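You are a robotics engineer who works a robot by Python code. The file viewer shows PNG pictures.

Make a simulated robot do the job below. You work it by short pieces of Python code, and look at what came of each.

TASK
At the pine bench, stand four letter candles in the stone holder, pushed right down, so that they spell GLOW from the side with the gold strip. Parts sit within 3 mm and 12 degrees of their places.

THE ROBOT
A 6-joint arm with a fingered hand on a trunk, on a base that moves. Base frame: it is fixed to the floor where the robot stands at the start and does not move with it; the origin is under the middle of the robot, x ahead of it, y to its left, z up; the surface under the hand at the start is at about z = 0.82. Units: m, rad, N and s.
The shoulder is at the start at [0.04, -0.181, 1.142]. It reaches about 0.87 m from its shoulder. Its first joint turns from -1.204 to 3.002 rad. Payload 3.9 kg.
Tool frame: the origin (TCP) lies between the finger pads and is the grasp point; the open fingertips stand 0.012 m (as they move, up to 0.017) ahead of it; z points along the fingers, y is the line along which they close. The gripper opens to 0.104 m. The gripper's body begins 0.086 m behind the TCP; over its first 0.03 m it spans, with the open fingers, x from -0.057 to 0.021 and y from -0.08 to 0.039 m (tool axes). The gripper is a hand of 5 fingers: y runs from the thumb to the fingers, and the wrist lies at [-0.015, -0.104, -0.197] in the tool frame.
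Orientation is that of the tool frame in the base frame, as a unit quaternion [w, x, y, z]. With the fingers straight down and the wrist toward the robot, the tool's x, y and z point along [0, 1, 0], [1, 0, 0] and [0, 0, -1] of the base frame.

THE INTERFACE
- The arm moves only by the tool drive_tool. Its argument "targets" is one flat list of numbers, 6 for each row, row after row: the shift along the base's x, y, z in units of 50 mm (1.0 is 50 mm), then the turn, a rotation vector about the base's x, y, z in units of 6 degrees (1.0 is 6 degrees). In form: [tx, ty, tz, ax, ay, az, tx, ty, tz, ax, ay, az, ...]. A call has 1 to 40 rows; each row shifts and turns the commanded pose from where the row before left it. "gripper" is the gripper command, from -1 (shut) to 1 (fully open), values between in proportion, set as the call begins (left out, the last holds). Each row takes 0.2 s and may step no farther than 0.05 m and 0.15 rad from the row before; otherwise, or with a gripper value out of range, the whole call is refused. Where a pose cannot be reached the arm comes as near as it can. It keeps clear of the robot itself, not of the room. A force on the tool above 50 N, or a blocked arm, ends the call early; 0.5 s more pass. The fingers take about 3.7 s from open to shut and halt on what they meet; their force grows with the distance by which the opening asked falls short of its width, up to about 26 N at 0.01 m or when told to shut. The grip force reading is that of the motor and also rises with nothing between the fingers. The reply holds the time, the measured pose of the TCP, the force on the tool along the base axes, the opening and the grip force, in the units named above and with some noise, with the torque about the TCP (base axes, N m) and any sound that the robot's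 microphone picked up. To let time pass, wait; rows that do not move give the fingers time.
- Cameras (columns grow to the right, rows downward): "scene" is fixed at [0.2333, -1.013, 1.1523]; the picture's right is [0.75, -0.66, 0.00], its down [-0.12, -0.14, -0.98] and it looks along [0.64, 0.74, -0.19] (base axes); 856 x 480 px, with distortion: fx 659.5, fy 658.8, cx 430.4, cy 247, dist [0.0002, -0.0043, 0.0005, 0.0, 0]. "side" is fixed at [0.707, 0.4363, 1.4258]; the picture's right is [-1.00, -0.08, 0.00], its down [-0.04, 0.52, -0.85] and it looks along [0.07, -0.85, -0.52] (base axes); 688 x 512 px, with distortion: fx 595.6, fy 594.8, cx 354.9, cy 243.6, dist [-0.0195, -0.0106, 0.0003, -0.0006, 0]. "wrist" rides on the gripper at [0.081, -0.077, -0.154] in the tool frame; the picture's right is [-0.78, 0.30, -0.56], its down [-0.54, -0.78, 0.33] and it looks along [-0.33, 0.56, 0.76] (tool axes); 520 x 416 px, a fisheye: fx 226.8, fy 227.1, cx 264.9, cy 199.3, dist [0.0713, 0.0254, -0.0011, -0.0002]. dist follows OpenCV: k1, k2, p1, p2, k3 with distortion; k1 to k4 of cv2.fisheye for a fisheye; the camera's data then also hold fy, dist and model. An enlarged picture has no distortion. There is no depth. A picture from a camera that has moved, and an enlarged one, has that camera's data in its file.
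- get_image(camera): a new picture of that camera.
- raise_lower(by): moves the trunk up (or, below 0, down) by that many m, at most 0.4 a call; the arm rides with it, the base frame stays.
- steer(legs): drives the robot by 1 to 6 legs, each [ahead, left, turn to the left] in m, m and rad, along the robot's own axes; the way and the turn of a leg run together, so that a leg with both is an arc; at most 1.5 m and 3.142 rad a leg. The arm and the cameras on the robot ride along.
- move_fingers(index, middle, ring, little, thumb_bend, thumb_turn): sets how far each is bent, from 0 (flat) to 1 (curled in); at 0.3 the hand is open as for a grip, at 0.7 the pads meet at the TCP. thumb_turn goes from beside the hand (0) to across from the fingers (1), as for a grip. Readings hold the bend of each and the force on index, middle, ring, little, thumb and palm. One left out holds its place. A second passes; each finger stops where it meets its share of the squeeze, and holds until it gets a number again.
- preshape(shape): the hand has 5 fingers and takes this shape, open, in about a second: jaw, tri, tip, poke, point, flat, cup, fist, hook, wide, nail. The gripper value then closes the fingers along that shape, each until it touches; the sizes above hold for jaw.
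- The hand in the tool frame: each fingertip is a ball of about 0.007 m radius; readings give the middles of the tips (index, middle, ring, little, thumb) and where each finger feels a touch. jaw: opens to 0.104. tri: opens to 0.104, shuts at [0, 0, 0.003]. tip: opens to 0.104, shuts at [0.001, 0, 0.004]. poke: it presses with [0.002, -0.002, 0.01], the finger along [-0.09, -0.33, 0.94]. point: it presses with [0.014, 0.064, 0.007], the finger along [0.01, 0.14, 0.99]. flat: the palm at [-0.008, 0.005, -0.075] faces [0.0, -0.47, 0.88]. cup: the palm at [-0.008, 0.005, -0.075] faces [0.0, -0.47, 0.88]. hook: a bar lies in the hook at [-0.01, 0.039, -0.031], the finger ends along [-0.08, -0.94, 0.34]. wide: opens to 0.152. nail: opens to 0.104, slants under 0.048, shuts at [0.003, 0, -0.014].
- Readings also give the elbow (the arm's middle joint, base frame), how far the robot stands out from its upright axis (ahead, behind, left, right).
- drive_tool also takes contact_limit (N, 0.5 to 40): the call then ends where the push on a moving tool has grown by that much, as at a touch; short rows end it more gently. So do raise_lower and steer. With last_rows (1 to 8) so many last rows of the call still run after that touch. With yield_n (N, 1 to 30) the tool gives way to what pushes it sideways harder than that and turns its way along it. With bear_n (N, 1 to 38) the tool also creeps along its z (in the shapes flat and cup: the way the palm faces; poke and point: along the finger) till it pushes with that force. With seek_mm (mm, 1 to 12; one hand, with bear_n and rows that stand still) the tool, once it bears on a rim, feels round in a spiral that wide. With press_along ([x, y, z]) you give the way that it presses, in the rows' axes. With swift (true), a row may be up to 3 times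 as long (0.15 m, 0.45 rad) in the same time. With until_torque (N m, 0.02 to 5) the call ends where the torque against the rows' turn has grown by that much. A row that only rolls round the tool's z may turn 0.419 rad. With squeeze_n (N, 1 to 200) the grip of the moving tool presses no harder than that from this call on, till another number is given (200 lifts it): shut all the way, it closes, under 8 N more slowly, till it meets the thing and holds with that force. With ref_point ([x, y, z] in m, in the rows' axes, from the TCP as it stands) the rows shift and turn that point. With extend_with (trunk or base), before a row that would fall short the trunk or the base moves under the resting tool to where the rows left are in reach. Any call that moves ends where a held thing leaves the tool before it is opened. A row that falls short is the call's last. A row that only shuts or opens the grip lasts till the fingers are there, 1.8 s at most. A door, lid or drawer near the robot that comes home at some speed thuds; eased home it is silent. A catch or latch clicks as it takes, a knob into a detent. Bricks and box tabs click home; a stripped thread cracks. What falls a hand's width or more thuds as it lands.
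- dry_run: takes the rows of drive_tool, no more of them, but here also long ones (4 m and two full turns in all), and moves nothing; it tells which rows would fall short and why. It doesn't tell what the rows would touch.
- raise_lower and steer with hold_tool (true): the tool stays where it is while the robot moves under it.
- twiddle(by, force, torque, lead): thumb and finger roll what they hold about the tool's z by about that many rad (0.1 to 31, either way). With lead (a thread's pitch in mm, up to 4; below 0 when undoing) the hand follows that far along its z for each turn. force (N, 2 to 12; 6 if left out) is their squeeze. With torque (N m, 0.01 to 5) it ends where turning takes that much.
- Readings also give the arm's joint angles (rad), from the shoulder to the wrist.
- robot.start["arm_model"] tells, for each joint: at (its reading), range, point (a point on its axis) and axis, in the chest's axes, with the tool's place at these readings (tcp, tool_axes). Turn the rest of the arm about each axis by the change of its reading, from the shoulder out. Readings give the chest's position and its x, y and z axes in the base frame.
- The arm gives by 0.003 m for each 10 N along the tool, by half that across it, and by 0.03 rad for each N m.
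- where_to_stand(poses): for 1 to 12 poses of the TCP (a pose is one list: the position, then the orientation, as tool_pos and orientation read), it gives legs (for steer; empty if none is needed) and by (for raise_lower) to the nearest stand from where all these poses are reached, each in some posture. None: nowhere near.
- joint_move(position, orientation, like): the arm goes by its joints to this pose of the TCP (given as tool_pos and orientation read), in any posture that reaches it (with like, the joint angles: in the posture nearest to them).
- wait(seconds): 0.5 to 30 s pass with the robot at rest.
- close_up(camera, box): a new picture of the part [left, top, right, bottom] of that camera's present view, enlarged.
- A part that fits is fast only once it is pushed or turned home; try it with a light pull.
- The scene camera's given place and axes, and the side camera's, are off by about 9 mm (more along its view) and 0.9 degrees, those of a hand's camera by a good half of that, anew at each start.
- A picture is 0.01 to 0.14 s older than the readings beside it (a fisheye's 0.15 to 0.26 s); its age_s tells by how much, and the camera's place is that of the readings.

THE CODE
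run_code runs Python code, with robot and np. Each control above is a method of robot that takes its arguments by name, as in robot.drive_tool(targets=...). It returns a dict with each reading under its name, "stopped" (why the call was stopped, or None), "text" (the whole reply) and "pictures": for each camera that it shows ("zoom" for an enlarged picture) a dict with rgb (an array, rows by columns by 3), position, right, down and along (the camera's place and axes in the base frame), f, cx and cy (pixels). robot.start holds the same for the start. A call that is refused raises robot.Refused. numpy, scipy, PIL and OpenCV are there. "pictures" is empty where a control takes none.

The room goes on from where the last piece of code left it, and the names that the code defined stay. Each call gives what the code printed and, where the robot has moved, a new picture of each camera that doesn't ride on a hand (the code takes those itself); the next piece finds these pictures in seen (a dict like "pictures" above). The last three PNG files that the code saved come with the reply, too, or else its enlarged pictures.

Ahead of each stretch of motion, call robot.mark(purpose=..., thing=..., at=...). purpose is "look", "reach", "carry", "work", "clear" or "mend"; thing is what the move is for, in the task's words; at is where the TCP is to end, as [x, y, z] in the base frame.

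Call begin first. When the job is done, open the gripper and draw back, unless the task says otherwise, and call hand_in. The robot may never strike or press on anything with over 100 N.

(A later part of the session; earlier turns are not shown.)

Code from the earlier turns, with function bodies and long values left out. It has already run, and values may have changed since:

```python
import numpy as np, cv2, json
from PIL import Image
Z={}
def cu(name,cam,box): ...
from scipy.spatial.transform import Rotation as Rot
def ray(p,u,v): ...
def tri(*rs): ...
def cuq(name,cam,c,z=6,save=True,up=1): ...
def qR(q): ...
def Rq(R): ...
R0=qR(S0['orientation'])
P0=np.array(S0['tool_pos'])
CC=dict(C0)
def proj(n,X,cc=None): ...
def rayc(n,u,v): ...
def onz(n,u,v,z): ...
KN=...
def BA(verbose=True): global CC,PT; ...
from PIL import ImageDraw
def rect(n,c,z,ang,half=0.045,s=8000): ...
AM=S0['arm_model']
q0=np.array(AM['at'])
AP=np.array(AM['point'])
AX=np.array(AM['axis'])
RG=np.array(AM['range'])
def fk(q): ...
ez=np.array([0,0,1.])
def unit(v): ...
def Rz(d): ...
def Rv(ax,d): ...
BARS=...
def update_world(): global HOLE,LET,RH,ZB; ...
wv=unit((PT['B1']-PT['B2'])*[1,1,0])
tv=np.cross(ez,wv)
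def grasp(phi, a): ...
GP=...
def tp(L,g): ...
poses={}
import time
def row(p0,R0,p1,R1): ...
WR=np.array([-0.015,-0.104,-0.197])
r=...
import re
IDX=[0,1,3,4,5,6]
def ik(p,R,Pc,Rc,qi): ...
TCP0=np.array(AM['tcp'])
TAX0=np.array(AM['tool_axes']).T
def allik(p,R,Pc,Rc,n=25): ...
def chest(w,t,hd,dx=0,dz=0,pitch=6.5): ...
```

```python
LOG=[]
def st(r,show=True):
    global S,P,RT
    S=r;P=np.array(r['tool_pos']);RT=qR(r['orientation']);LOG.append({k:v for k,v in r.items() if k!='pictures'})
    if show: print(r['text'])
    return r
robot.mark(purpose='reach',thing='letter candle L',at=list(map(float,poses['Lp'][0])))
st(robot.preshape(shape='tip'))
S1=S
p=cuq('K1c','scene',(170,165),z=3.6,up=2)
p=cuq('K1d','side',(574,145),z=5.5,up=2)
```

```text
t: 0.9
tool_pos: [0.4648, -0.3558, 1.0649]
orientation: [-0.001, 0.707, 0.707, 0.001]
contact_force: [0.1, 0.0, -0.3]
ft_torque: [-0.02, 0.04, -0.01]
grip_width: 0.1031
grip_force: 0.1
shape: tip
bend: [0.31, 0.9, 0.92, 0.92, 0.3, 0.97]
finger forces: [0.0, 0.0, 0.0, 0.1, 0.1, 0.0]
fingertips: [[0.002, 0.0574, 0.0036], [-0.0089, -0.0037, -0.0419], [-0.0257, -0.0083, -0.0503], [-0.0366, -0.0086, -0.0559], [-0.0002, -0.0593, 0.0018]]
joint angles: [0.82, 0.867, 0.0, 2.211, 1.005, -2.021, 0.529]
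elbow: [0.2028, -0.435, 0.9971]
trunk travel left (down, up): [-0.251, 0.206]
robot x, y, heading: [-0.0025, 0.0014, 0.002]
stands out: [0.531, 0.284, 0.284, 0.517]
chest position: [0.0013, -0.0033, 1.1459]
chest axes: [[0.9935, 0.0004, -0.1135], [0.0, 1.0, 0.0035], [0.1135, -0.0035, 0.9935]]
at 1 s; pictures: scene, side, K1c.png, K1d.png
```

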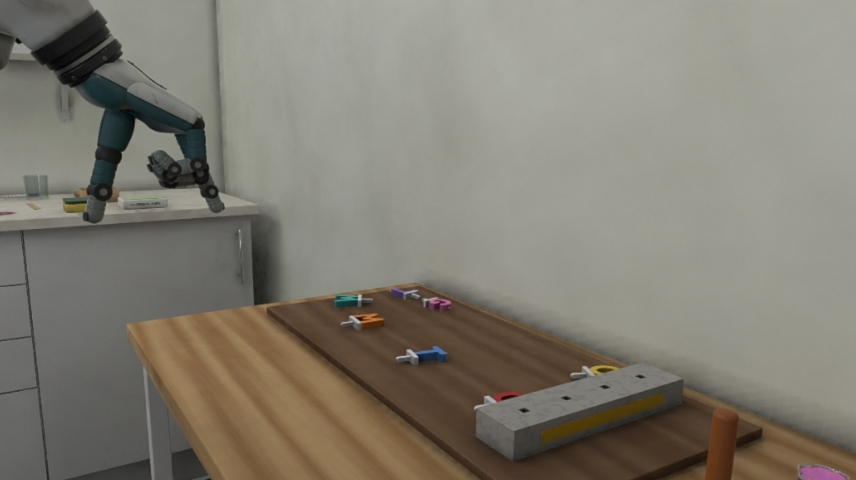

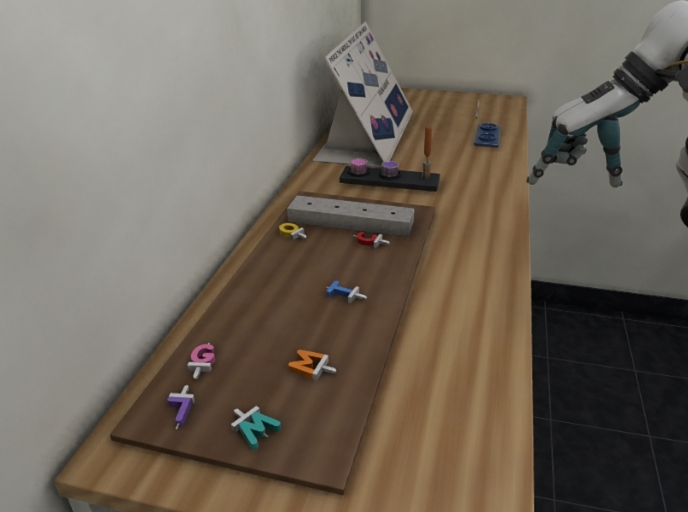

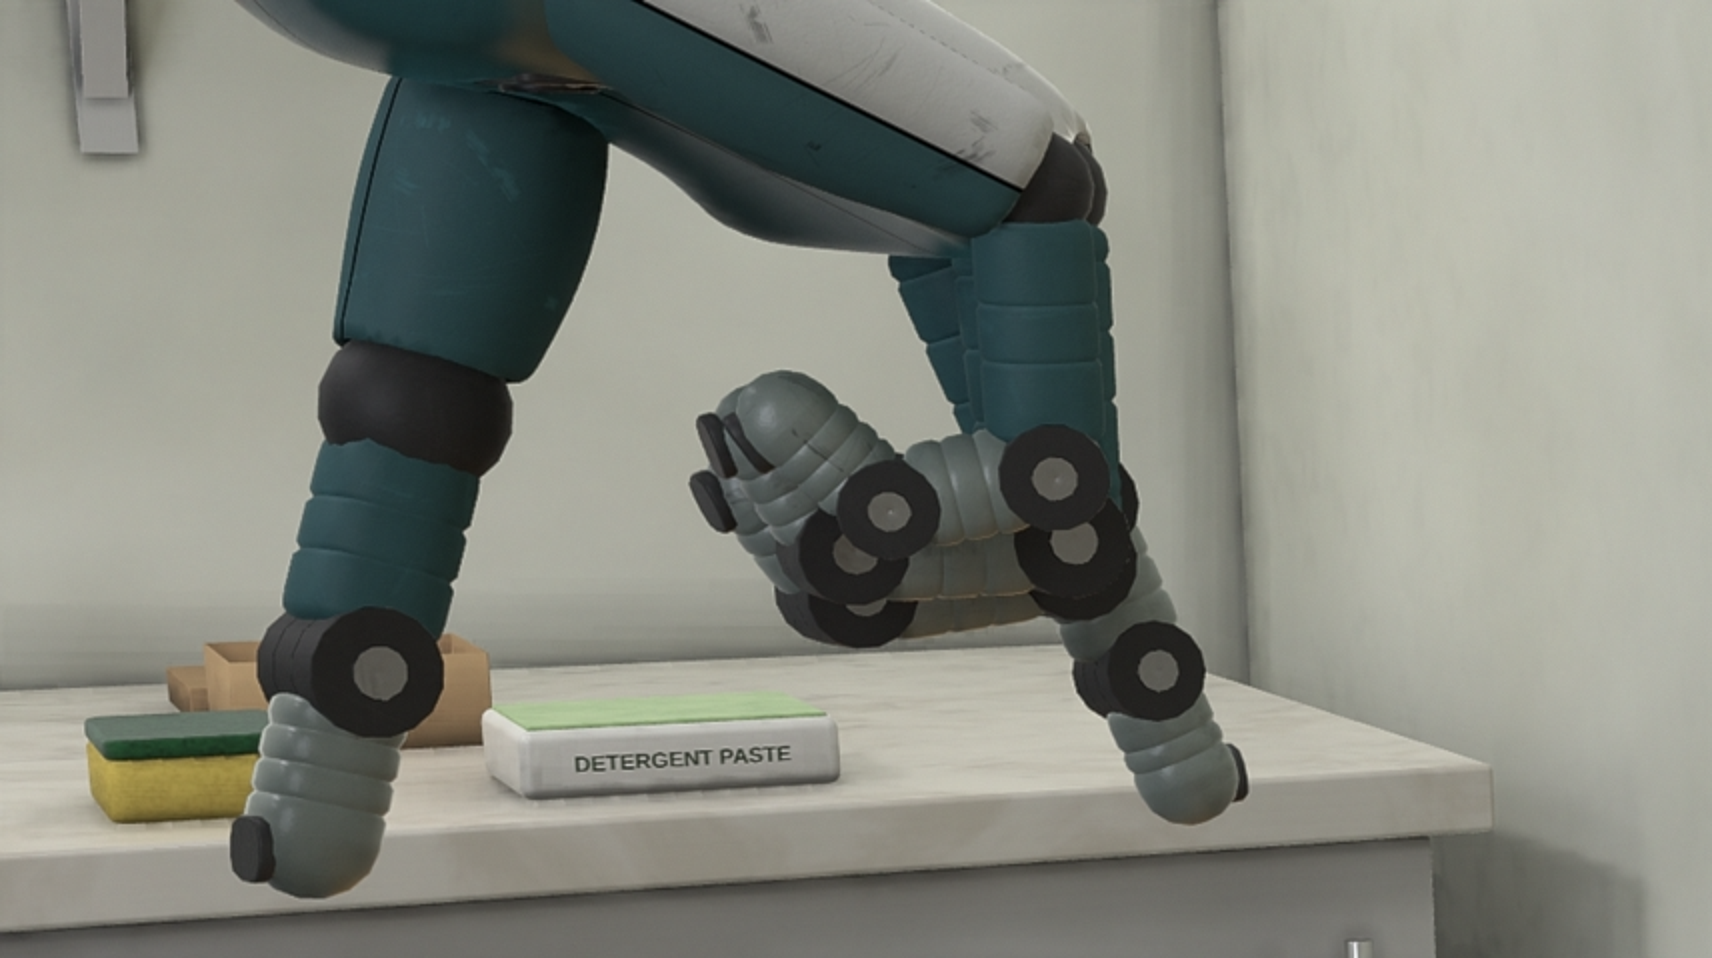

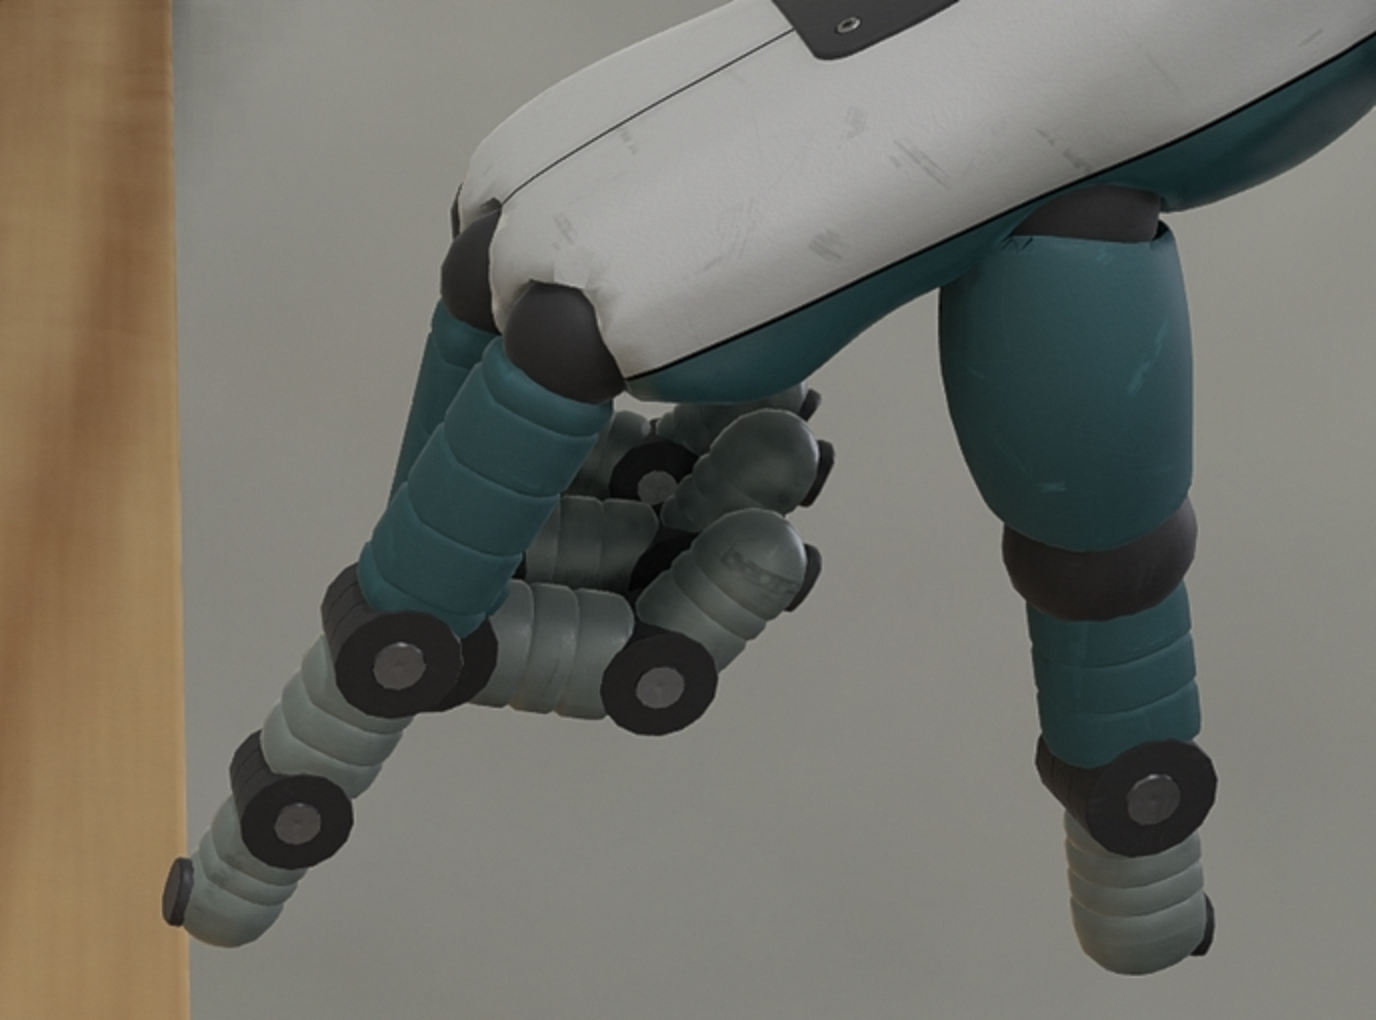

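```python
poses['O1c']=tp(LET['O'],([0,0.020,0.002],grasp(66,10)))
SEED={'Wp':[0.33,0.22,0,1.97,0.02,-1.24,-0.79],'Lp':[0.9,0.03,0,0.95,-0.84,-1.27,0.11],'Gp':[0.6,1.16,0,0.73,1.95,-1.59,-2.59],'Wi':[0.54,1,0,1.23,1.44,-0.97,0.38],'Oi':[0.54,1,0,1.23,1.44,-0.97,0.38],'Li':[0.54,1,0,1.23,1.44,-0.97,0.38],'Gi':[0.54,1,0,1.23,1.8,-1.2,0.38],'O1c':[0.98,0.26,0,0.95,-0.41,-1.54,1.07]}
def chk(k,stand,**kw):
    pc,rc=chest(*stand,**kw);q,ok=ik(*poses[k],pc,rc,SEED[k])
    if not ok: return None
    e=rc@fk(q)[2][3]+pc
    m=np.minimum(q-RG[:,0],RG[:,1]-q)[IDX].min()
    return q,e,m
for hd in [10,25,40,55]:
    print('hd',hd)
    for t in np.arange(-0.6,0.21,0.1):
        s='%5.2f '%t
        for k in SEED:
            c=chk(k,(0.225,t,hd))
            s+=' %s:'%k+('     --       ' if c is None or c[2]<0 else 'm%.2f z%.2f %.1f'%(c[2],c[1][2],c[0][1]))
        print(s)
```

```text
hd 10
-0.60  Wp:     --        Lp:     --        Gp:     --        Wi:m0.44 z0.95 0.0 Oi:m0.40 z0.91 -0.0 Li:m0.32 z0.87 -0.1 Gi:m0.09 z0.92 -0.0 O1c:     --       
-0.50  Wp:     --        Lp:     --        Gp:     --        Wi:m0.65 z0.94 0.2 Oi:m0.66 z0.90 0.3 Li:m0.64 z0.86 0.3 Gi:m0.07 z0.91 0.3 O1c:     --       
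-0.40  Wp:     --        Lp:     --        Gp:     --        Wi:m0.85 z0.94 0.5 Oi:m0.82 z0.91 0.6 Li:m0.61 z0.90 0.7 Gi:m0.16 z0.93 0.6 O1c:     --       
-0.30  Wp:     --        Lp:     --        Gp:     --        Wi:m0.85 z0.97 0.7 Oi:m0.92 z0.95 0.8 Li:m0.69 z1.00 1.1 Gi:m0.27 z0.97 0.9 O1c:     --       
-0.20  Wp:     --        Lp:     --        Gp:     --        Wi:m0.66 z1.03 0.8 Oi:m0.92 z1.00 1.0 Li:m0.73 z1.11 1.5 Gi:m0.28 z1.01 1.0 O1c:m0.30 z1.05 0.2
-0.10  Wp:     --        Lp:     --        Gp:     --        Wi:     --        Oi:m0.66 z1.04 1.0 Li:m0.62 z1.09 1.4 Gi:m0.14 z1.04 1.0 O1c:m0.33 z1.05 0.3
-0.00  Wp:m0.04 z0.88 -0.4 Lp:     --        Gp:     --        Wi:     --        Oi:     --        Li:     --        Gi:     --        O1c:     --       
 0.10  Wp:m0.31 z0.84 -0.1 Lp:m0.24 z0.96 -0.2 Gp:     --        Wi:     --        Oi:     --        Li:     --        Gi:     --        O1c:     --       
 0.20  Wp:m0.54 z0.84 0.3 Lp:m0.40 z0.92 -0.0 Gp:     --        Wi:     --        Oi:     --        Li:     --        Gi:     --        O1c:     --       
hd 25
-0.60  Wp:     --        Lp:     --        Gp:     --        Wi:m0.81 z0.91 0.4 Oi:m0.82 z0.89 0.4 Li:m0.55 z0.86 0.4 Gi:m0.20 z0.90 0.5 O1c:     --       
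-0.50  Wp:     --        Lp:     --        Gp:     --        Wi:m0.99 z0.93 0.7 Oi:m0.73 z0.93 0.8 Li:m0.46 z0.96 1.0 Gi:m0.48 z0.96 0.9 O1c:     --       
-0.40  Wp:     --        Lp:     --        Gp:     --        Wi:m1.04 z0.98 1.0 Oi:m0.74 z1.11 1.5 Li:     --        Gi:     --        O1c:m0.27 z1.05 0.2
-0.30  Wp:m0.00 z0.98 -0.4 Lp:     --        Gp:     --        Wi:m1.09 z1.05 1.3 Oi:     --        Li:     --        Gi:     --        O1c:m0.41 z0.99 0.3
-0.20  Wp:m0.05 z0.91 -0.3 Lp:     --        Gp:     --        Wi:m0.86 z1.06 1.3 Oi:     --        Li:     --        Gi:     --        O1c:m0.42 z0.97 0.5
-0.10  Wp:m0.18 z0.87 -0.2 Lp:     --        Gp:     --        Wi:     --        Oi:m0.22 z1.12 1.5 Li:     --        Gi:     --        O1c:m0.50 z0.98 0.7
-0.00  Wp:m0.41 z0.84 0.0 Lp:m0.37 z0.96 -0.0 Gp:     --        Wi:     --        Oi:     --        Li:     --        Gi:     --        O1c:m0.65 z1.01 0.9
 0.10  Wp:m0.47 z0.84 0.4 Lp:m0.53 z0.91 0.1 Gp:     --        Wi:     --        Oi:     --        Li:     --        Gi:     --        O1c:     --       
 0.20  Wp:     --        Lp:m0.64 z0.89 0.3 Gp:     --        Wi:     --        Oi:     --        Li:     --        Gi:     --        O1c:     --       
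hd 40
-0.60  Wp:     --        Lp:     --        Gp:     --        Wi:m0.91 z0.96 1.0 Oi:m0.65 z1.02 1.2 Li:     --        Gi:     --        O1c:     --       
-0.50  Wp:     --        Lp:     --        Gp:     --        Wi:     --        Oi:     --        Li:     --        Gi:     --        O1c:m0.31 z1.05 0.3
-0.40  Wp:     --        Lp:     --        Gp:     --        Wi:     --        Oi:     --        Li:     --        Gi:     --        O1c:m0.26 z0.97 0.5
-0.30  Wp:m0.25 z0.92 -0.2 Lp:     --        Gp:     --        Wi:     --        Oi:     --        Li:     --        Gi:     --        O1c:m0.23 z0.96 0.7
-0.20  Wp:m0.36 z0.87 -0.0 Lp:     --        Gp:     --        Wi:     --        Oi:     --        Li:     --        Gi:     --        O1c:m0.31 z0.99 1.0
-0.10  Wp:m0.56 z0.84 0.2 Lp:m0.53 z0.98 0.1 Gp:     --        Wi:     --        Oi:     --        Li:     --        Gi:     --        O1c:     --       
-0.00  Wp:m0.46 z0.86 0.6 Lp:m0.53 z0.92 0.3 Gp:     --        Wi:     --        Oi:     --        Li:     --        Gi:     --        O1c:     --       
 0.10  Wp:     --        Lp:m0.47 z0.90 0.5 Gp:     --        Wi:     --        Oi:     --        Li:     --        Gi:     --        O1c:     --       
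 0.20  Wp:     --        Lp:m0.47 z0.93 0.8 Gp:     --        Wi:     --        Oi:     --        Li:     --        Gi:     --        O1c:     --       
hd 55
-0.60  Wp:     --        Lp:     --        Gp:     --        Wi:     --        Oi:     --        Li:     --        Gi:     --        O1c:     --       
-0.50  Wp:     --        Lp:     --        Gp:     --        Wi:     --        Oi:     --        Li:     --        Gi:     --        O1c:m0.19 z0.98 0.7
-0.40  Wp:m0.46 z0.96 0.1 Lp:     --        Gp:     --        Wi:     --        Oi:     --        Li:     --        Gi:     --        O1c:m0.13 z0.99 1.0
-0.30  Wp:m0.57 z0.88 0.2 Lp:     --        Gp:     --        Wi:     --        Oi:     --        Li:     --        Gi:     --        O1c:     --       
-0.20  Wp:m0.69 z0.86 0.4 Lp:m0.11 z1.05 0.3 Gp:m0.49 z1.04 1.1 Wi:     --        Oi:     --        Li:     --        Gi:     --        O1c:     --       
-0.10  Wp:m0.49 z0.91 0.8 Lp:m0.45 z0.93 0.5 Gp:m0.33 z1.06 1.3 Wi:     --        Oi:     --        Li:     --        Gi:     --        O1c:     --       
-0.00  Wp:     --        Lp:m0.34 z0.92 0.7 Gp:     --        Wi:     --        Oi:     --        Li:     --        Gi:     --        O1c:     --       
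 0.10  Wp:     --        Lp:m0.40 z1.04 1.3 Gp:     --        Wi:     --        Oi:     --        Li:     --        Gi:     --        O1c:     --       
 0.20  Wp:     --        Lp:     --        Gp:     --        Wi:     --        Oi:     --        Li:     --        Gi:     --        O1c:     --
at 1 s; pictures: none, as the robot has not moved
```

```python
for hd in [10,20,30,40]:
    for w in [0.08,0.12,0.16,0.2]:
        s='hd %d w %.2f '%(hd,w)
        for t in [-0.3,-0.2,-0.1,0,0.1]:
            c=chk('Wp',(w,t,hd))
            s+=' t%.1f:'%t+('          --            ' if c is None or c[2]<0 else 'm%.2f z%.2f w%.2f q4=%.1f'%(c[2],c[1][2],c[1]@wv,c[0][3]))
        print(s)
for t in [-0.15,-0.2,-0.25]:
  for hd in [8,14,20]:
    print(t,hd,[(k,None if (c:=chk(k,(0.225,t,hd))) is None else c[0][[0,1,3,5]].round(2).tolist()) for k in ['Wi','Oi','Li','Gi','O1c']])
  for hd in [45,52,60]:
    print(t,hd,[(k,None if (c:=chk(k,(0.225,t,hd))) is None else c[0].round(2).tolist()) for k in ['Lp','Gp']])
```

```text
hd 10 w 0.08  t-0.3:          --             t-0.2:          --             t-0.1:m0.15 z1.03 w0.44 q4=0.3 t0.0:m0.27 z0.95 w0.42 q4=0.9 t0.1:m0.45 z0.92 w0.42 q4=1.2
hd 10 w 0.12  t-0.3:          --             t-0.2:          --             t-0.1:m0.09 z0.97 w0.44 q4=0.8 t0.0:m0.23 z0.92 w0.43 q4=1.2 t0.1:m0.43 z0.89 w0.43 q4=1.4
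hd 10 w 0.16  t-0.3:          --             t-0.2:          --             t-0.1:m0.02 z0.94 w0.44 q4=1.0 t0.0:m0.17 z0.90 w0.43 q4=1.4 t0.1:m0.39 z0.87 w0.44 q4=1.6
hd 10 w 0.20  t-0.3:          --             t-0.2:          --             t-0.1:          --             t0.0:m0.10 z0.88 w0.44 q4=1.5 t0.1:m0.35 z0.85 w0.45 q4=1.8
hd 20 w 0.08  t-0.3:          --             t-0.2:          --             t-0.1:m0.31 z0.97 w0.44 q4=0.8 t0.0:m0.48 z0.92 w0.43 q4=1.2 t0.1:m0.70 z0.90 w0.43 q4=1.4
hd 20 w 0.12  t-0.3:          --             t-0.2:m0.16 z1.01 w0.46 q4=0.5 t-0.1:m0.26 z0.93 w0.44 q4=1.1 t0.0:m0.44 z0.89 w0.44 q4=1.4 t0.1:m0.69 z0.87 w0.44 q4=1.6
hd 20 w 0.16  t-0.3:          --             t-0.2:m0.09 z0.96 w0.46 q4=0.8 t-0.1:m0.20 z0.91 w0.45 q4=1.3 t0.0:m0.39 z0.87 w0.45 q4=1.6 t0.1:m0.67 z0.86 w0.46 q4=1.7
hd 20 w 0.20  t-0.3:          --             t-0.2:m0.02 z0.94 w0.46 q4=1.0 t-0.1:m0.13 z0.89 w0.45 q4=1.4 t0.0:m0.33 z0.85 w0.46 q4=1.7 t0.1:m0.62 z0.84 w0.47 q4=1.9
hd 30 w 0.08  t-0.3:          --             t-0.2:m0.38 z1.00 w0.46 q4=0.5 t-0.1:m0.52 z0.93 w0.45 q4=1.1 t0.0:m0.72 z0.90 w0.45 q4=1.4 t0.1:m0.98 z0.90 w0.45 q4=1.5
hd 30 w 0.12  t-0.3:          --             t-0.2:m0.33 z0.95 w0.46 q4=0.8 t-0.1:m0.47 z0.90 w0.46 q4=1.3 t0.0:m0.70 z0.87 w0.46 q4=1.5 t0.1:m0.80 z0.89 w0.47 q4=1.7
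hd 30 w 0.16  t-0.3:m0.19 z1.03 w0.50 q4=0.3 t-0.2:m0.27 z0.93 w0.47 q4=1.1 t-0.1:m0.42 z0.88 w0.47 q4=1.4 t0.0:m0.66 z0.86 w0.48 q4=1.7 t0.1:m0.64 z0.89 w0.48 q4=1.9
hd 30 w 0.20  t-0.3:m0.12 z0.98 w0.50 q4=0.7 t-0.2:m0.19 z0.91 w0.48 q4=1.2 t-0.1:m0.35 z0.86 w0.47 q4=1.6 t0.0:m0.61 z0.84 w0.49 q4=1.8 t0.1:m0.50 z0.88 w0.50 q4=2.0
hd 40 w 0.08  t-0.3:          --             t-0.2:m0.57 z0.95 w0.46 q4=0.9 t-0.1:m0.76 z0.91 w0.46 q4=1.3 t0.0:m0.99 z0.90 w0.47 q4=1.5 t0.1:m0.87 z0.98 w0.48 q4=1.6
hd 40 w 0.12  t-0.3:m0.37 z1.01 w0.49 q4=0.4 t-0.2:m0.53 z0.92 w0.47 q4=1.1 t-0.1:m0.73 z0.88 w0.48 q4=1.5 t0.0:m0.82 z0.89 w0.50 q4=1.7 t0.1:m0.72 z1.05 w0.53 q4=1.8
hd 40 w 0.16  t-0.3:m0.35 z0.96 w0.49 q4=0.7 t-0.2:m0.47 z0.90 w0.49 q4=1.3 t-0.1:m0.68 z0.86 w0.50 q4=1.6 t0.0:m0.67 z0.88 w0.52 q4=1.8 t0.1:          --            
hd 40 w 0.20  t-0.3:m0.29 z0.94 w0.50 q4=0.9 t-0.2:m0.41 z0.88 w0.50 q4=1.4 t-0.1:m0.62 z0.85 w0.51 q4=1.7 t0.0:m0.54 z0.87 w0.54 q4=2.0 t0.1:          --            
-0.15 8 [('Wi', None), ('Oi', [0.74, 0.95, 1.03, -1.22]), ('Li', [0.16, 1.32, 1.41, -0.84]), ('Gi', [0.75, 0.98, 1.12, -1.83]), ('O1c', [1.35, 0.22, 0.24, -1.24])]
-0.15 14 [('Wi', None), ('Oi', [0.46, 1.18, 1.09, -1.06]), ('Li', None), ('Gi', [0.43, 1.25, 1.19, -1.63]), ('O1c', [1.16, 0.35, 0.58, -1.4])]
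-0.15 20 [('Wi', None), ('Oi', [-0.01, 1.49, 1.04, -0.85]), ('Li', None), ('Gi', None), ('O1c', [1.02, 0.49, 0.77, -1.49])]
-0.15 45 [('Lp', [1.2, 0.16, 0.0, 0.33, -0.91, -1.33, 0.55]), ('Gp', [1.03, 0.89, 0.0, 0.55, 1.51, -1.67, -2.6])]
-0.15 52 [('Lp', [1.03, 0.3, 0.0, 0.62, -0.78, -1.43, 0.45]), ('Gp', [0.69, 1.11, 0.0, 0.71, 1.85, -1.57, -2.55])]
-0.15 60 [('Lp', [0.86, 0.48, 0.0, 0.84, -0.61, -1.54, 0.42]), ('Gp', [0.24, 1.34, 0.0, 0.7, 2.34, -1.45, -2.67])]
-0.2 8 [('Wi', [1.12, 0.72, 0.61, -1.24]), ('Oi', [0.64, 0.92, 1.23, -1.15]), ('Li', [0.14, 1.28, 1.58, -0.76]), ('Gi', [0.67, 0.95, 1.31, -1.79]), ('O1c', None)]
-0.2 14 [('Wi', [0.89, 0.9, 0.8, -1.2]), ('Oi', [0.36, 1.18, 1.29, -0.94]), ('Li', None), ('Gi', [0.36, 1.25, 1.37, -1.54]), ('O1c', [1.19, 0.27, 0.55, -1.42])]
-0.2 20 [('Wi', [0.63, 1.1, 0.9, -1.09]), ('Oi', [-0.19, 1.61, 1.21, -0.65]), ('Li', None), ('Gi', None), ('O1c', [1.06, 0.41, 0.75, -1.52])]
-0.2 45 [('Lp', None), ('Gp', None)]
-0.2 52 [('Lp', None), ('Gp', [0.84, 1.0, 0.0, 0.68, 1.69, -1.57, -2.51])]
-0.2 60 [('Lp', [1.09, 0.4, 0.0, 0.47, -0.75, -1.41, 0.53]), ('Gp', [0.44, 1.25, 0.0, 0.74, 2.12, -1.44, -2.56])]
-0.25 8 [('Wi', [0.95, 0.68, 0.91, -1.2]), ('Oi', [0.61, 0.85, 1.37, -1.12]), ('Li', [0.18, 1.16, 1.71, -0.79]), ('Gi', [0.65, 0.88, 1.44, -1.78]), ('O1c', None)]
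-0.25 14 [('Wi', [0.76, 0.86, 1.04, -1.13]), ('Oi', [0.35, 1.12, 1.44, -0.9]), ('Li', None), ('Gi', [0.37, 1.19, 1.51, -1.52]), ('O1c', [1.24, 0.19, 0.45, -1.42])]
-0.25 20 [('Wi', [0.52, 1.08, 1.12, -0.98]), ('Oi', [-0.2, 1.62, 1.39, -0.49]), ('Li', None), ('Gi', None), ('O1c', [1.11, 0.32, 0.69, -1.53])]
-0.25 45 [('Lp', None), ('Gp', None)]
-0.25 52 [('Lp', None), ('Gp', [1.07, 0.88, 0.0, 0.5, 1.47, -1.57, -2.56])]
-0.25 60 [('Lp', None), ('Gp', [0.67, 1.13, 0.0, 0.71, 1.87, -1.46, -2.49])]
at 1 s; pictures: none, as the robot has not moved
```

```python
from scipy.interpolate import CubicSpline, BSpline
from scipy.spatial.transform import Slerp
fl=lambda v:[float(x) for x in np.ravel(v)]
def leg_to(w,t,hd):
    x,y,h=S['robot x, y, heading'];b=w*wv+t*tv
    d=(Rz(-np.degrees(h))@(b-[x,y,0]))[:2];th=np.radians(hd)-h
    if abs(th)>1e-4: d=np.linalg.solve(np.array([[np.sin(th),-(1-np.cos(th))],[1-np.cos(th),np.sin(th)]])/th,d)
    return [fl([d[0],d[1],th])]
def path(ctrl,Rs,rspan=(0,1),vmax=0.04,wmax=0.12,nmin=3):
    """B-spline through control polygon ctrl; orientation slerps over rspan of the way; eased rows."""
    c=np.array(ctrl,float);k=min(2,len(c)-1)
    kn=np.r_[[0]*k,np.linspace(0,1,len(c)-k+1),[1]*k]
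    X=BSpline(kn,c,k)(np.linspace(0,1,600))
    s=np.r_[0,np.cumsum(np.linalg.norm(np.diff(X,axis=0),axis=1))]
    f=s/s[-1] if s[-1]>1e-6 else np.linspace(0,1,600)
    g=np.clip((f-rspan[0])/(rspan[1]-rspan[0]),0,1)
    if rspan!=(0,1): g=0.5*g+0.5*g*g*(3-2*g)
    rr=Rot.from_matrix(np.array(Rs));an=np.r_[0,np.cumsum((rr[1:]*rr[:-1].inv()).magnitude()+1e-9)]
    cost=np.r_[0,np.cumsum(np.maximum(np.diff(s)/vmax,np.diff(g)*an[-1]/wmax))]
    n=max(nmin,int(np.ceil(cost[-1]))+2)
    wgt=np.ones(n);
    if n>=4: wgt[[0,-1]]=0.35;wgt[[1,-2]]=0.75
    elif n==3: wgt[[0,-1]]=0.6
    cs=np.r_[0,np.cumsum(wgt)]/wgt.sum()*cost[-1]
    Xs=np.array([np.interp(cs,cost,X[:,i]) for i in range(3)]).T
    Rm=Slerp(an,rr)(np.clip(np.interp(cs,cost,g)*an[-1],0,an[-1])).as_matrix()
    return Xs,Rm
def rows(pa):
    Xs,Rm=pa;return sum([row(Xs[i],Rm[i],Xs[i+1],Rm[i+1]) for i in range(len(Xs)-1)],[])
def simulate(pa,dry=True,every=2):
    q=np.array(S['joint angles']);pc=np.array(S['chest position']);rc=np.array(S['chest axes']).T
    for i,(p,R) in enumerate(zip(*pa)):
        q,ok=ik(p,R,pc,rc,q);e=rc@fk(q)[2][3]+pc;w=p+R@WR;c=p+R@[0.081,-0.077,-0.154]
        if i%every==0 or i==len(pa[0])-1 or not ok: print(i,ok,p.round(3),q[IDX].round(2),'elb',e.round(2),'w%.2f'%(e@wv),'wr',w.round(2),'w%.3f'%(w@wv),'cam',c.round(2))
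    if dry: print(robot.dry_run(targets=rows(pa))['text'])
gv=lambda w:-1+2*w/0.104
robot.mark(purpose='reach',thing='letter candle W',at=fl(poses['Wp'][0]))
st(robot.steer(legs=leg_to(0.11,-0.02,15)))
pW,RW=poses['Wp']
pa=path([P,pW+[-0.03,-0.03,0.13],pW+[0,0,0.03]],[RT,RW],rspan=(0,0.9))
simulate(pa)
```

```text
t: 2.9
tool_pos: [0.6461, -0.2661, 1.0652]
orientation: [-0.001, 0.61, 0.793, 0.001]
contact_force: [0.0, 0.3, -0.3]
ft_torque: [0.02, 0.01, -0.02]
grip_width: 0.1039
grip_force: 0.1
shape: tip
bend: [0.3, 0.93, 0.95, 0.96, 0.3, 0.97]
finger forces: [0.0, 0.0, 0.1, 0.0, 0.1, 0.0]
fingertips: [[0.0009, 0.0577, 0.0013], [-0.0091, -0.0036, -0.0473], [-0.0252, -0.0064, -0.055], [-0.0355, -0.0088, -0.0617], [-0.0002, -0.0593, 0.0019]]
joint angles: [0.82, 0.867, 0.0, 2.211, 1.007, -2.021, 0.529]
elbow: [0.4135, -0.4055, 1.0004]
trunk travel left (down, up): [-0.251, 0.206]
robot x, y, heading: [0.1066, -0.0424, 0.261]
stands out: [0.532, 0.309, 0.284, 0.517]
chest position: [0.1098, -0.0432, 1.1461]
chest axes: [[0.9603, 0.255, -0.1133], [-0.2563, 0.9666, 0.0034], [0.1104, 0.0258, 0.9936]]
0 True [ 0.646 -0.266  1.065] [ 0.79  0.91  2.21  1.04 -1.97  0.54] elb [ 0.41 -0.42  1.  ] w0.47 wr [ 0.55 -0.31  1.26] w0.595 cam [ 0.55 -0.21  1.22]
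2 True [ 0.675 -0.243  1.052] [ 0.88  0.59  2.12  0.69 -2.11  0.26] elb [ 0.44 -0.33  0.97] w0.50 wr [ 0.57 -0.28  1.25] w0.614 cam [ 0.57 -0.18  1.2 ]
4 True [ 0.725 -0.203  1.027] [ 0.92  0.27  1.95  0.25 -2.02 -0.19] elb [ 0.46 -0.23  0.94] w0.49 wr [ 0.61 -0.23  1.22] w0.639 cam [ 0.6  -0.14  1.16]
6 True [ 0.765 -0.17   1.004] [ 0.91  0.11  1.81  0.04 -1.81 -0.48] elb [ 0.45 -0.18  0.93] w0.47 wr [ 0.63 -0.18  1.18] w0.657 cam [ 0.62 -0.11  1.11]
8 True [ 0.805 -0.138  0.976] [ 0.89  0.01  1.67 -0.08 -1.58 -0.7 ] elb [ 0.44 -0.14  0.93] w0.46 wr [ 0.66 -0.15  1.14] w0.674 cam [ 0.64 -0.08  1.06]
10 True [ 0.847 -0.103  0.936] [ 0.87 -0.07  1.48 -0.15 -1.3  -0.87] elb [ 0.43 -0.12  0.92] w0.44 wr [ 0.69 -0.11  1.09] w0.695 cam [ 0.67 -0.06  1.  ]
12 True [ 0.877 -0.077  0.888] [ 0.88 -0.1   1.26 -0.2  -1.06 -0.9 ] elb [ 0.42 -0.11  0.93] w0.44 wr [ 0.71 -0.08  1.04] w0.715 cam [ 0.7  -0.04  0.94]
13 True [ 0.881 -0.073  0.877] [ 0.88 -0.11  1.22 -0.21 -1.02 -0.89] elb [ 0.42 -0.11  0.93] w0.44 wr [ 0.72 -0.08  1.03] w0.719 cam [ 0.7  -0.03  0.93]
would fall short: row 1, 2, 3, 4, 5 (row 1: joint 5 at its end (1 is at the shoulder); short by 0.007 m and 0.017 rad; another posture of the arm reaches the last pose; with extend_with the robot looks for a place from which the rows are in reach)
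fingertips at the last pose, as now bent (base frame): [[0.917, -0.025, 0.876], [0.858, -0.058, 0.918], [0.861, -0.063, 0.935], [0.862, -0.066, 0.947], [0.847, -0.119, 0.877]]
at 3 s; pictures: scene, side
```

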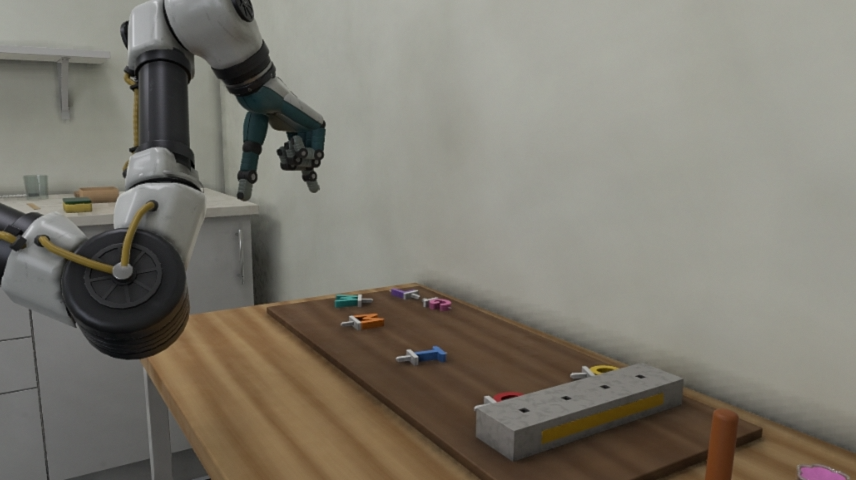

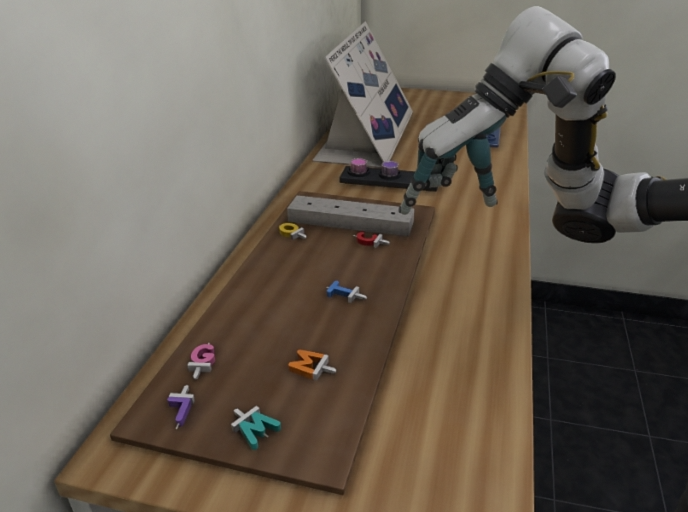

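```python
def tipsW(s=None):
    s=s or S;return np.array(s['fingertips'])@qR(s['orientation']).T+np.array(s['tool_pos'])
def circ(d,n,X,rad,col,sc=1,off=(0,0)):
    o=CC[Z[n]['cam']][0];v=unit(X-o);a=unit(np.cross(v,ez));b=np.cross(v,a)
    th=np.linspace(0,2*np.pi,36,endpoint=False)
    pts=proj(n,X+rad*(np.cos(th)[:,None]*a+np.sin(th)[:,None]*b))*sc+off
    for u,v in list(pts)+[proj(n,X)*sc+off]: d.ellipse([u-1,v-1,u+1,v+1],fill=col)
TIPS={}
def tipshot(tag,z=16):
    T=tipsW();TIPS[tag]=T
    M=Image.new('RGB',(1712,990));d=ImageDraw.Draw(M)
    for j,cam in enumerate(['scene','side']):
        for i,(f,rad) in enumerate([(4,0.0087),(0,0.007)]):
            n='%s_%s_%d'%(tag,cam,f);p=cuq(n,cam,proj(cam,T[f]),z=z,save=False)
            off=(856*i,480*j);M.paste(Image.fromarray(p['rgb']),off);circ(d,n,T[f],rad,(255,0,0),off=off)
            print(n,'off',off,'pred',proj(n,T[f])+off,'px/mm',round(p['f']/np.linalg.norm(T[f]-CC[cam][0])/1000,1))
    M.save(tag+'.png')
r=robot.get_image(camera='wrist');print([k for k in r]);
tipshot('t2')
def jpath(p1,R1,qseed,tail=None,vmax=0.04,wmax=0.12):
    pc=np.array(S['chest position']);rc=np.array(S['chest axes']).T
    qa,_=ik(P,RT,pc,rc,S['joint angles']);qb,ok=ik(p1,R1,pc,rc,qseed);assert ok
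    X=[];Rm=[]
    for f in np.linspace(0,1,100):
        p,R,_=fk(qa+(qb-qa)*f);X.append(rc@p+pc);Rm.append(rc@R)
    X=np.array(X);X[0]=P;X[-1]=p1;Rm[0]=RT;Rm[-1]=R1
    return resample(X,Rm,vmax,wmax)
def resample(X,Rm,vmax=0.04,wmax=0.12):
    rr=Rot.from_matrix(np.array(Rm));X=np.array(X)
    cost=np.r_[0,np.cumsum(np.maximum(np.linalg.norm(np.diff(X,axis=0),axis=1)/vmax,(rr[1:]*rr[:-1].inv()).magnitude()/wmax)+1e-9)]
    n=max(4,int(np.ceil(cost[-1]))+2);wgt=np.ones(n);wgt[[0,-1]]=0.35;wgt[[1,-2]]=0.75
    cs=np.clip(np.r_[0,np.cumsum(wgt)]/wgt.sum()*cost[-1],0,cost[-1])
    return np.array([np.interp(cs,cost,X[:,i]) for i in range(3)]).T,Slerp(cost,rr)(cs).as_matrix()
pa=jpath(pW+[0,0,0.03],RW,[0.88,-0.11,0,1.22,-0.21,-1.02,-0.89])
simulate(pa,every=1)
```

```text
['stopped', 'text', 'taken', 'pictures']
t2_scene_4 off (0, 0) pred [427.6235 240.2958] px/mm 12.4
t2_scene_0 off (856, 0) pred [1283.879   241.0575] px/mm 11.3
t2_side_4 off (0, 480) pred [339.424  737.1904] px/mm 10.9
t2_side_0 off (856, 480) pred [1199.7426  735.5838] px/mm 11.4
0 True [ 0.646 -0.266  1.065] [ 0.79  0.91  2.21  1.04 -1.97  0.54] elb [ 0.41 -0.42  1.  ] w0.47 wr [ 0.55 -0.31  1.26] w0.595 cam [ 0.55 -0.21  1.22]
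1 True [ 0.659 -0.263  1.063] [ 0.8   0.88  2.18  1.   -1.94  0.5 ] elb [ 0.41 -0.41  1.  ] w0.47 wr [ 0.56 -0.31  1.26] w0.604 cam [ 0.56 -0.21  1.22]
2 True [ 0.686 -0.258  1.058] [ 0.8   0.81  2.11  0.91 -1.88  0.4 ] elb [ 0.42 -0.39  0.99] w0.48 wr [ 0.58 -0.31  1.25] w0.622 cam [ 0.58 -0.21  1.21]
3 True [ 0.721 -0.252  1.047] [ 0.81  0.72  2.02  0.8  -1.79  0.27] elb [ 0.42 -0.37  0.97] w0.48 wr [ 0.6  -0.31  1.23] w0.646 cam [ 0.6  -0.21  1.19]
4 True [ 0.754 -0.245  1.032] [ 0.82  0.62  1.93  0.68 -1.7   0.13] elb [ 0.43 -0.34  0.96] w0.49 wr [ 0.62 -0.31  1.2 ] w0.669 cam [ 0.62 -0.2   1.17]
5 True [ 0.784 -0.236  1.013] [ 0.83  0.53  1.83  0.56 -1.61 -0.  ] elb [ 0.44 -0.31  0.95] w0.49 wr [ 0.65 -0.29  1.18] w0.689 cam [ 0.65 -0.19  1.14]
6 True [ 0.811 -0.224  0.99 ] [ 0.83  0.43  1.74  0.44 -1.52 -0.14] elb [ 0.44 -0.28  0.94] w0.48 wr [ 0.67 -0.28  1.15] w0.706 cam [ 0.67 -0.18  1.1 ]
7 True [ 0.834 -0.208  0.966] [ 0.84  0.33  1.64  0.32 -1.43 -0.28] elb [ 0.44 -0.25  0.93] w0.48 wr [ 0.69 -0.25  1.13] w0.719 cam [ 0.68 -0.16  1.07]
8 True [ 0.851 -0.189  0.943] [ 0.85  0.24  1.55  0.21 -1.34 -0.41] elb [ 0.44 -0.22  0.92] w0.47 wr [ 0.7  -0.22  1.1 ] w0.727 cam [ 0.69 -0.14  1.04]
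9 True [ 0.863 -0.168  0.924] [ 0.86  0.16  1.47  0.11 -1.26 -0.53] elb [ 0.44 -0.19  0.92] w0.47 wr [ 0.71 -0.19  1.08] w0.731 cam [ 0.7  -0.11  1.01]
10 True [ 0.871 -0.147  0.908] [ 0.86  0.08  1.4   0.03 -1.2  -0.63] elb [ 0.44 -0.17  0.92] w0.46 wr [ 0.71 -0.17  1.07] w0.732 cam [ 0.7  -0.09  0.98]
11 True [ 0.876 -0.124  0.895] [ 0.87  0.02  1.34 -0.05 -1.13 -0.72] elb [ 0.43 -0.15  0.92] w0.45 wr [ 0.72 -0.14  1.05] w0.730 cam [ 0.71 -0.07  0.96]
12 True [ 0.88  -0.1    0.885] [ 0.87 -0.04  1.28 -0.13 -1.08 -0.8 ] elb [ 0.43 -0.13  0.92] w0.45 wr [ 0.72 -0.11  1.04] w0.725 cam [ 0.7  -0.05  0.95]
13 True [ 0.881 -0.082  0.879] [ 0.88 -0.09  1.23 -0.18 -1.04 -0.87] elb [ 0.43 -0.11  0.93] w0.44 wr [ 0.72 -0.09  1.03] w0.721 cam [ 0.7  -0.04  0.93]
14 True [ 0.881 -0.073  0.877] [ 0.88 -0.11  1.22 -0.21 -1.02 -0.89] elb [ 0.42 -0.11  0.93] w0.44 wr [ 0.72 -0.08  1.03] w0.719 cam [ 0.7  -0.03  0.93]
every row is in reach
fingertips at the last pose, as now bent (base frame): [[0.917, -0.024, 0.876], [0.858, -0.057, 0.918], [0.861, -0.063, 0.935], [0.862, -0.066, 0.947], [0.847, -0.119, 0.877]]
at 3 s; pictures: scene, side, t2.png
```

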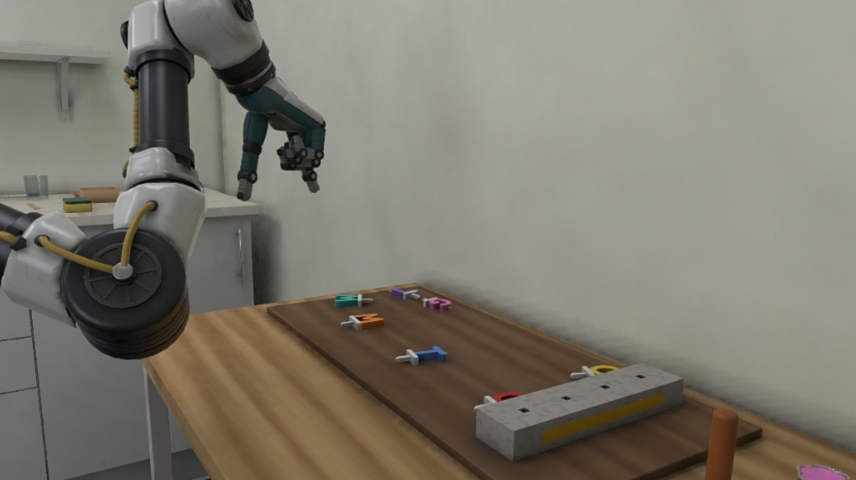

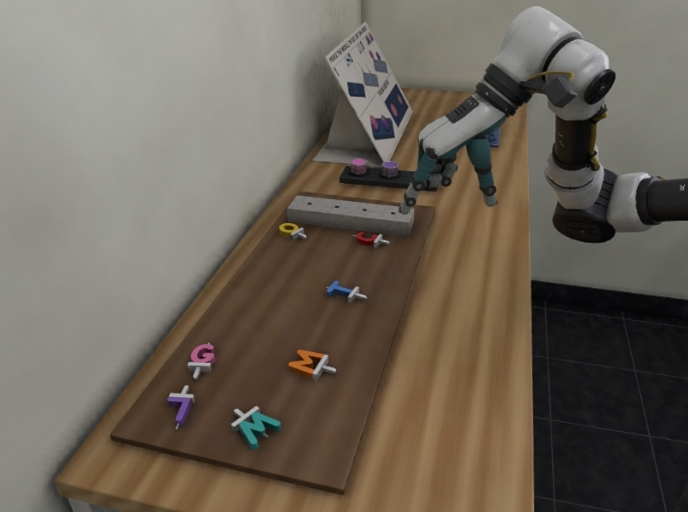

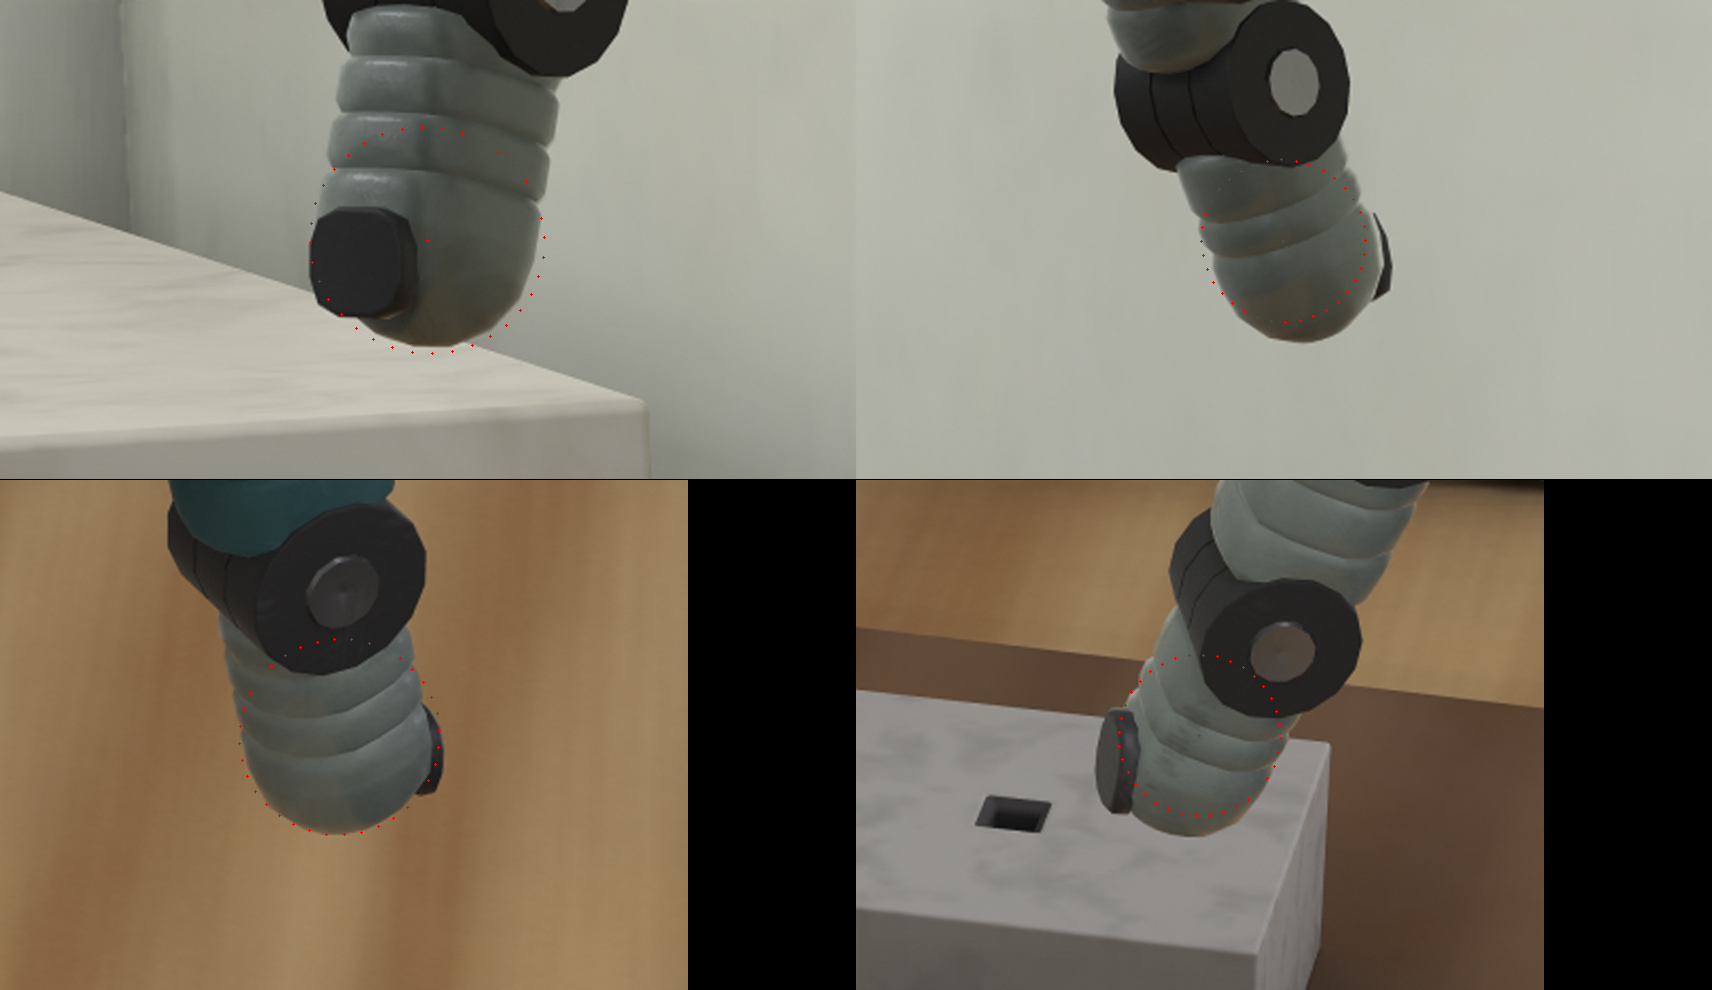

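```python
KN+=[(TIPS['t2'][4],'t2_scene_4',427,237,0.7),(TIPS['t2'][4],'t2_side_4',338,738-480,0.7)]
CMD=[P.copy(),RT.copy()]
def drive(rw,show=True,**kw):
    r=robot.drive_tool(targets=fl(rw),**kw);st(r,show)
    if r['stopped']: print('STOPPED',r['stopped'])
    return r
drive(rows(pa),gripper=gv(0.046))
print('err',P-pa[0][-1],np.degrees(Rot.from_matrix(RT@RW.T).as_rotvec()))
tipshot('t3',z=12)
```

```text
t: 7.0
tool_pos: [0.8824, -0.0702, 0.8785]
orientation: [0.364, 0.293, 0.876, -0.12]
contact_force: [-0.5, -0.2, 0.4]
ft_torque: [0.01, 0.01, 0.0]
grip_width: 0.0463
grip_force: 0.0
shape: tip
bend: [0.52, 0.93, 0.95, 0.96, 0.52, 1.0]
finger forces: [0.0, 0.0, 0.1, 0.0, 0.1, 0.1]
fingertips: [[0.0007, 0.0306, 0.0042], [-0.0091, -0.0036, -0.0473], [-0.0252, -0.0064, -0.055], [-0.0369, -0.0084, -0.062], [-0.0002, -0.031, 0.0029]]
joint angles: [0.878, -0.115, 0.0, 1.229, -0.215, -1.028, -0.894]
elbow: [0.4248, -0.1065, 0.926]
joints allow a turn about the tool's z of: [1.92, -1.047]
trunk travel left (down, up): [-0.251, 0.206]
robot x, y, heading: [0.1065, -0.0424, 0.259]
stands out: [0.778, 0.309, 0.284, 0.284]
chest position: [0.1103, -0.042, 1.1443]
chest axes: [[0.9602, 0.2548, -0.1147], [-0.2563, 0.9666, 0.0017], [0.1113, 0.0278, 0.9934]]
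err [0.0012 0.0026 0.0018] [ 0.0985 -0.1611 -0.009 ]
t3_scene_4 off (0, 0) pred [427.6565 238.7997] px/mm 6.9
t3_scene_0 off (856, 0) pred [1283.9123  239.0698] px/mm 6.6
t3_side_4 off (0, 480) pred [345.1627 729.4961] px/mm 9.0
t3_side_0 off (856, 480) pred [1203.3693  726.2103] px/mm 9.3
at 7 s; pictures: scene, side, t3.png
```

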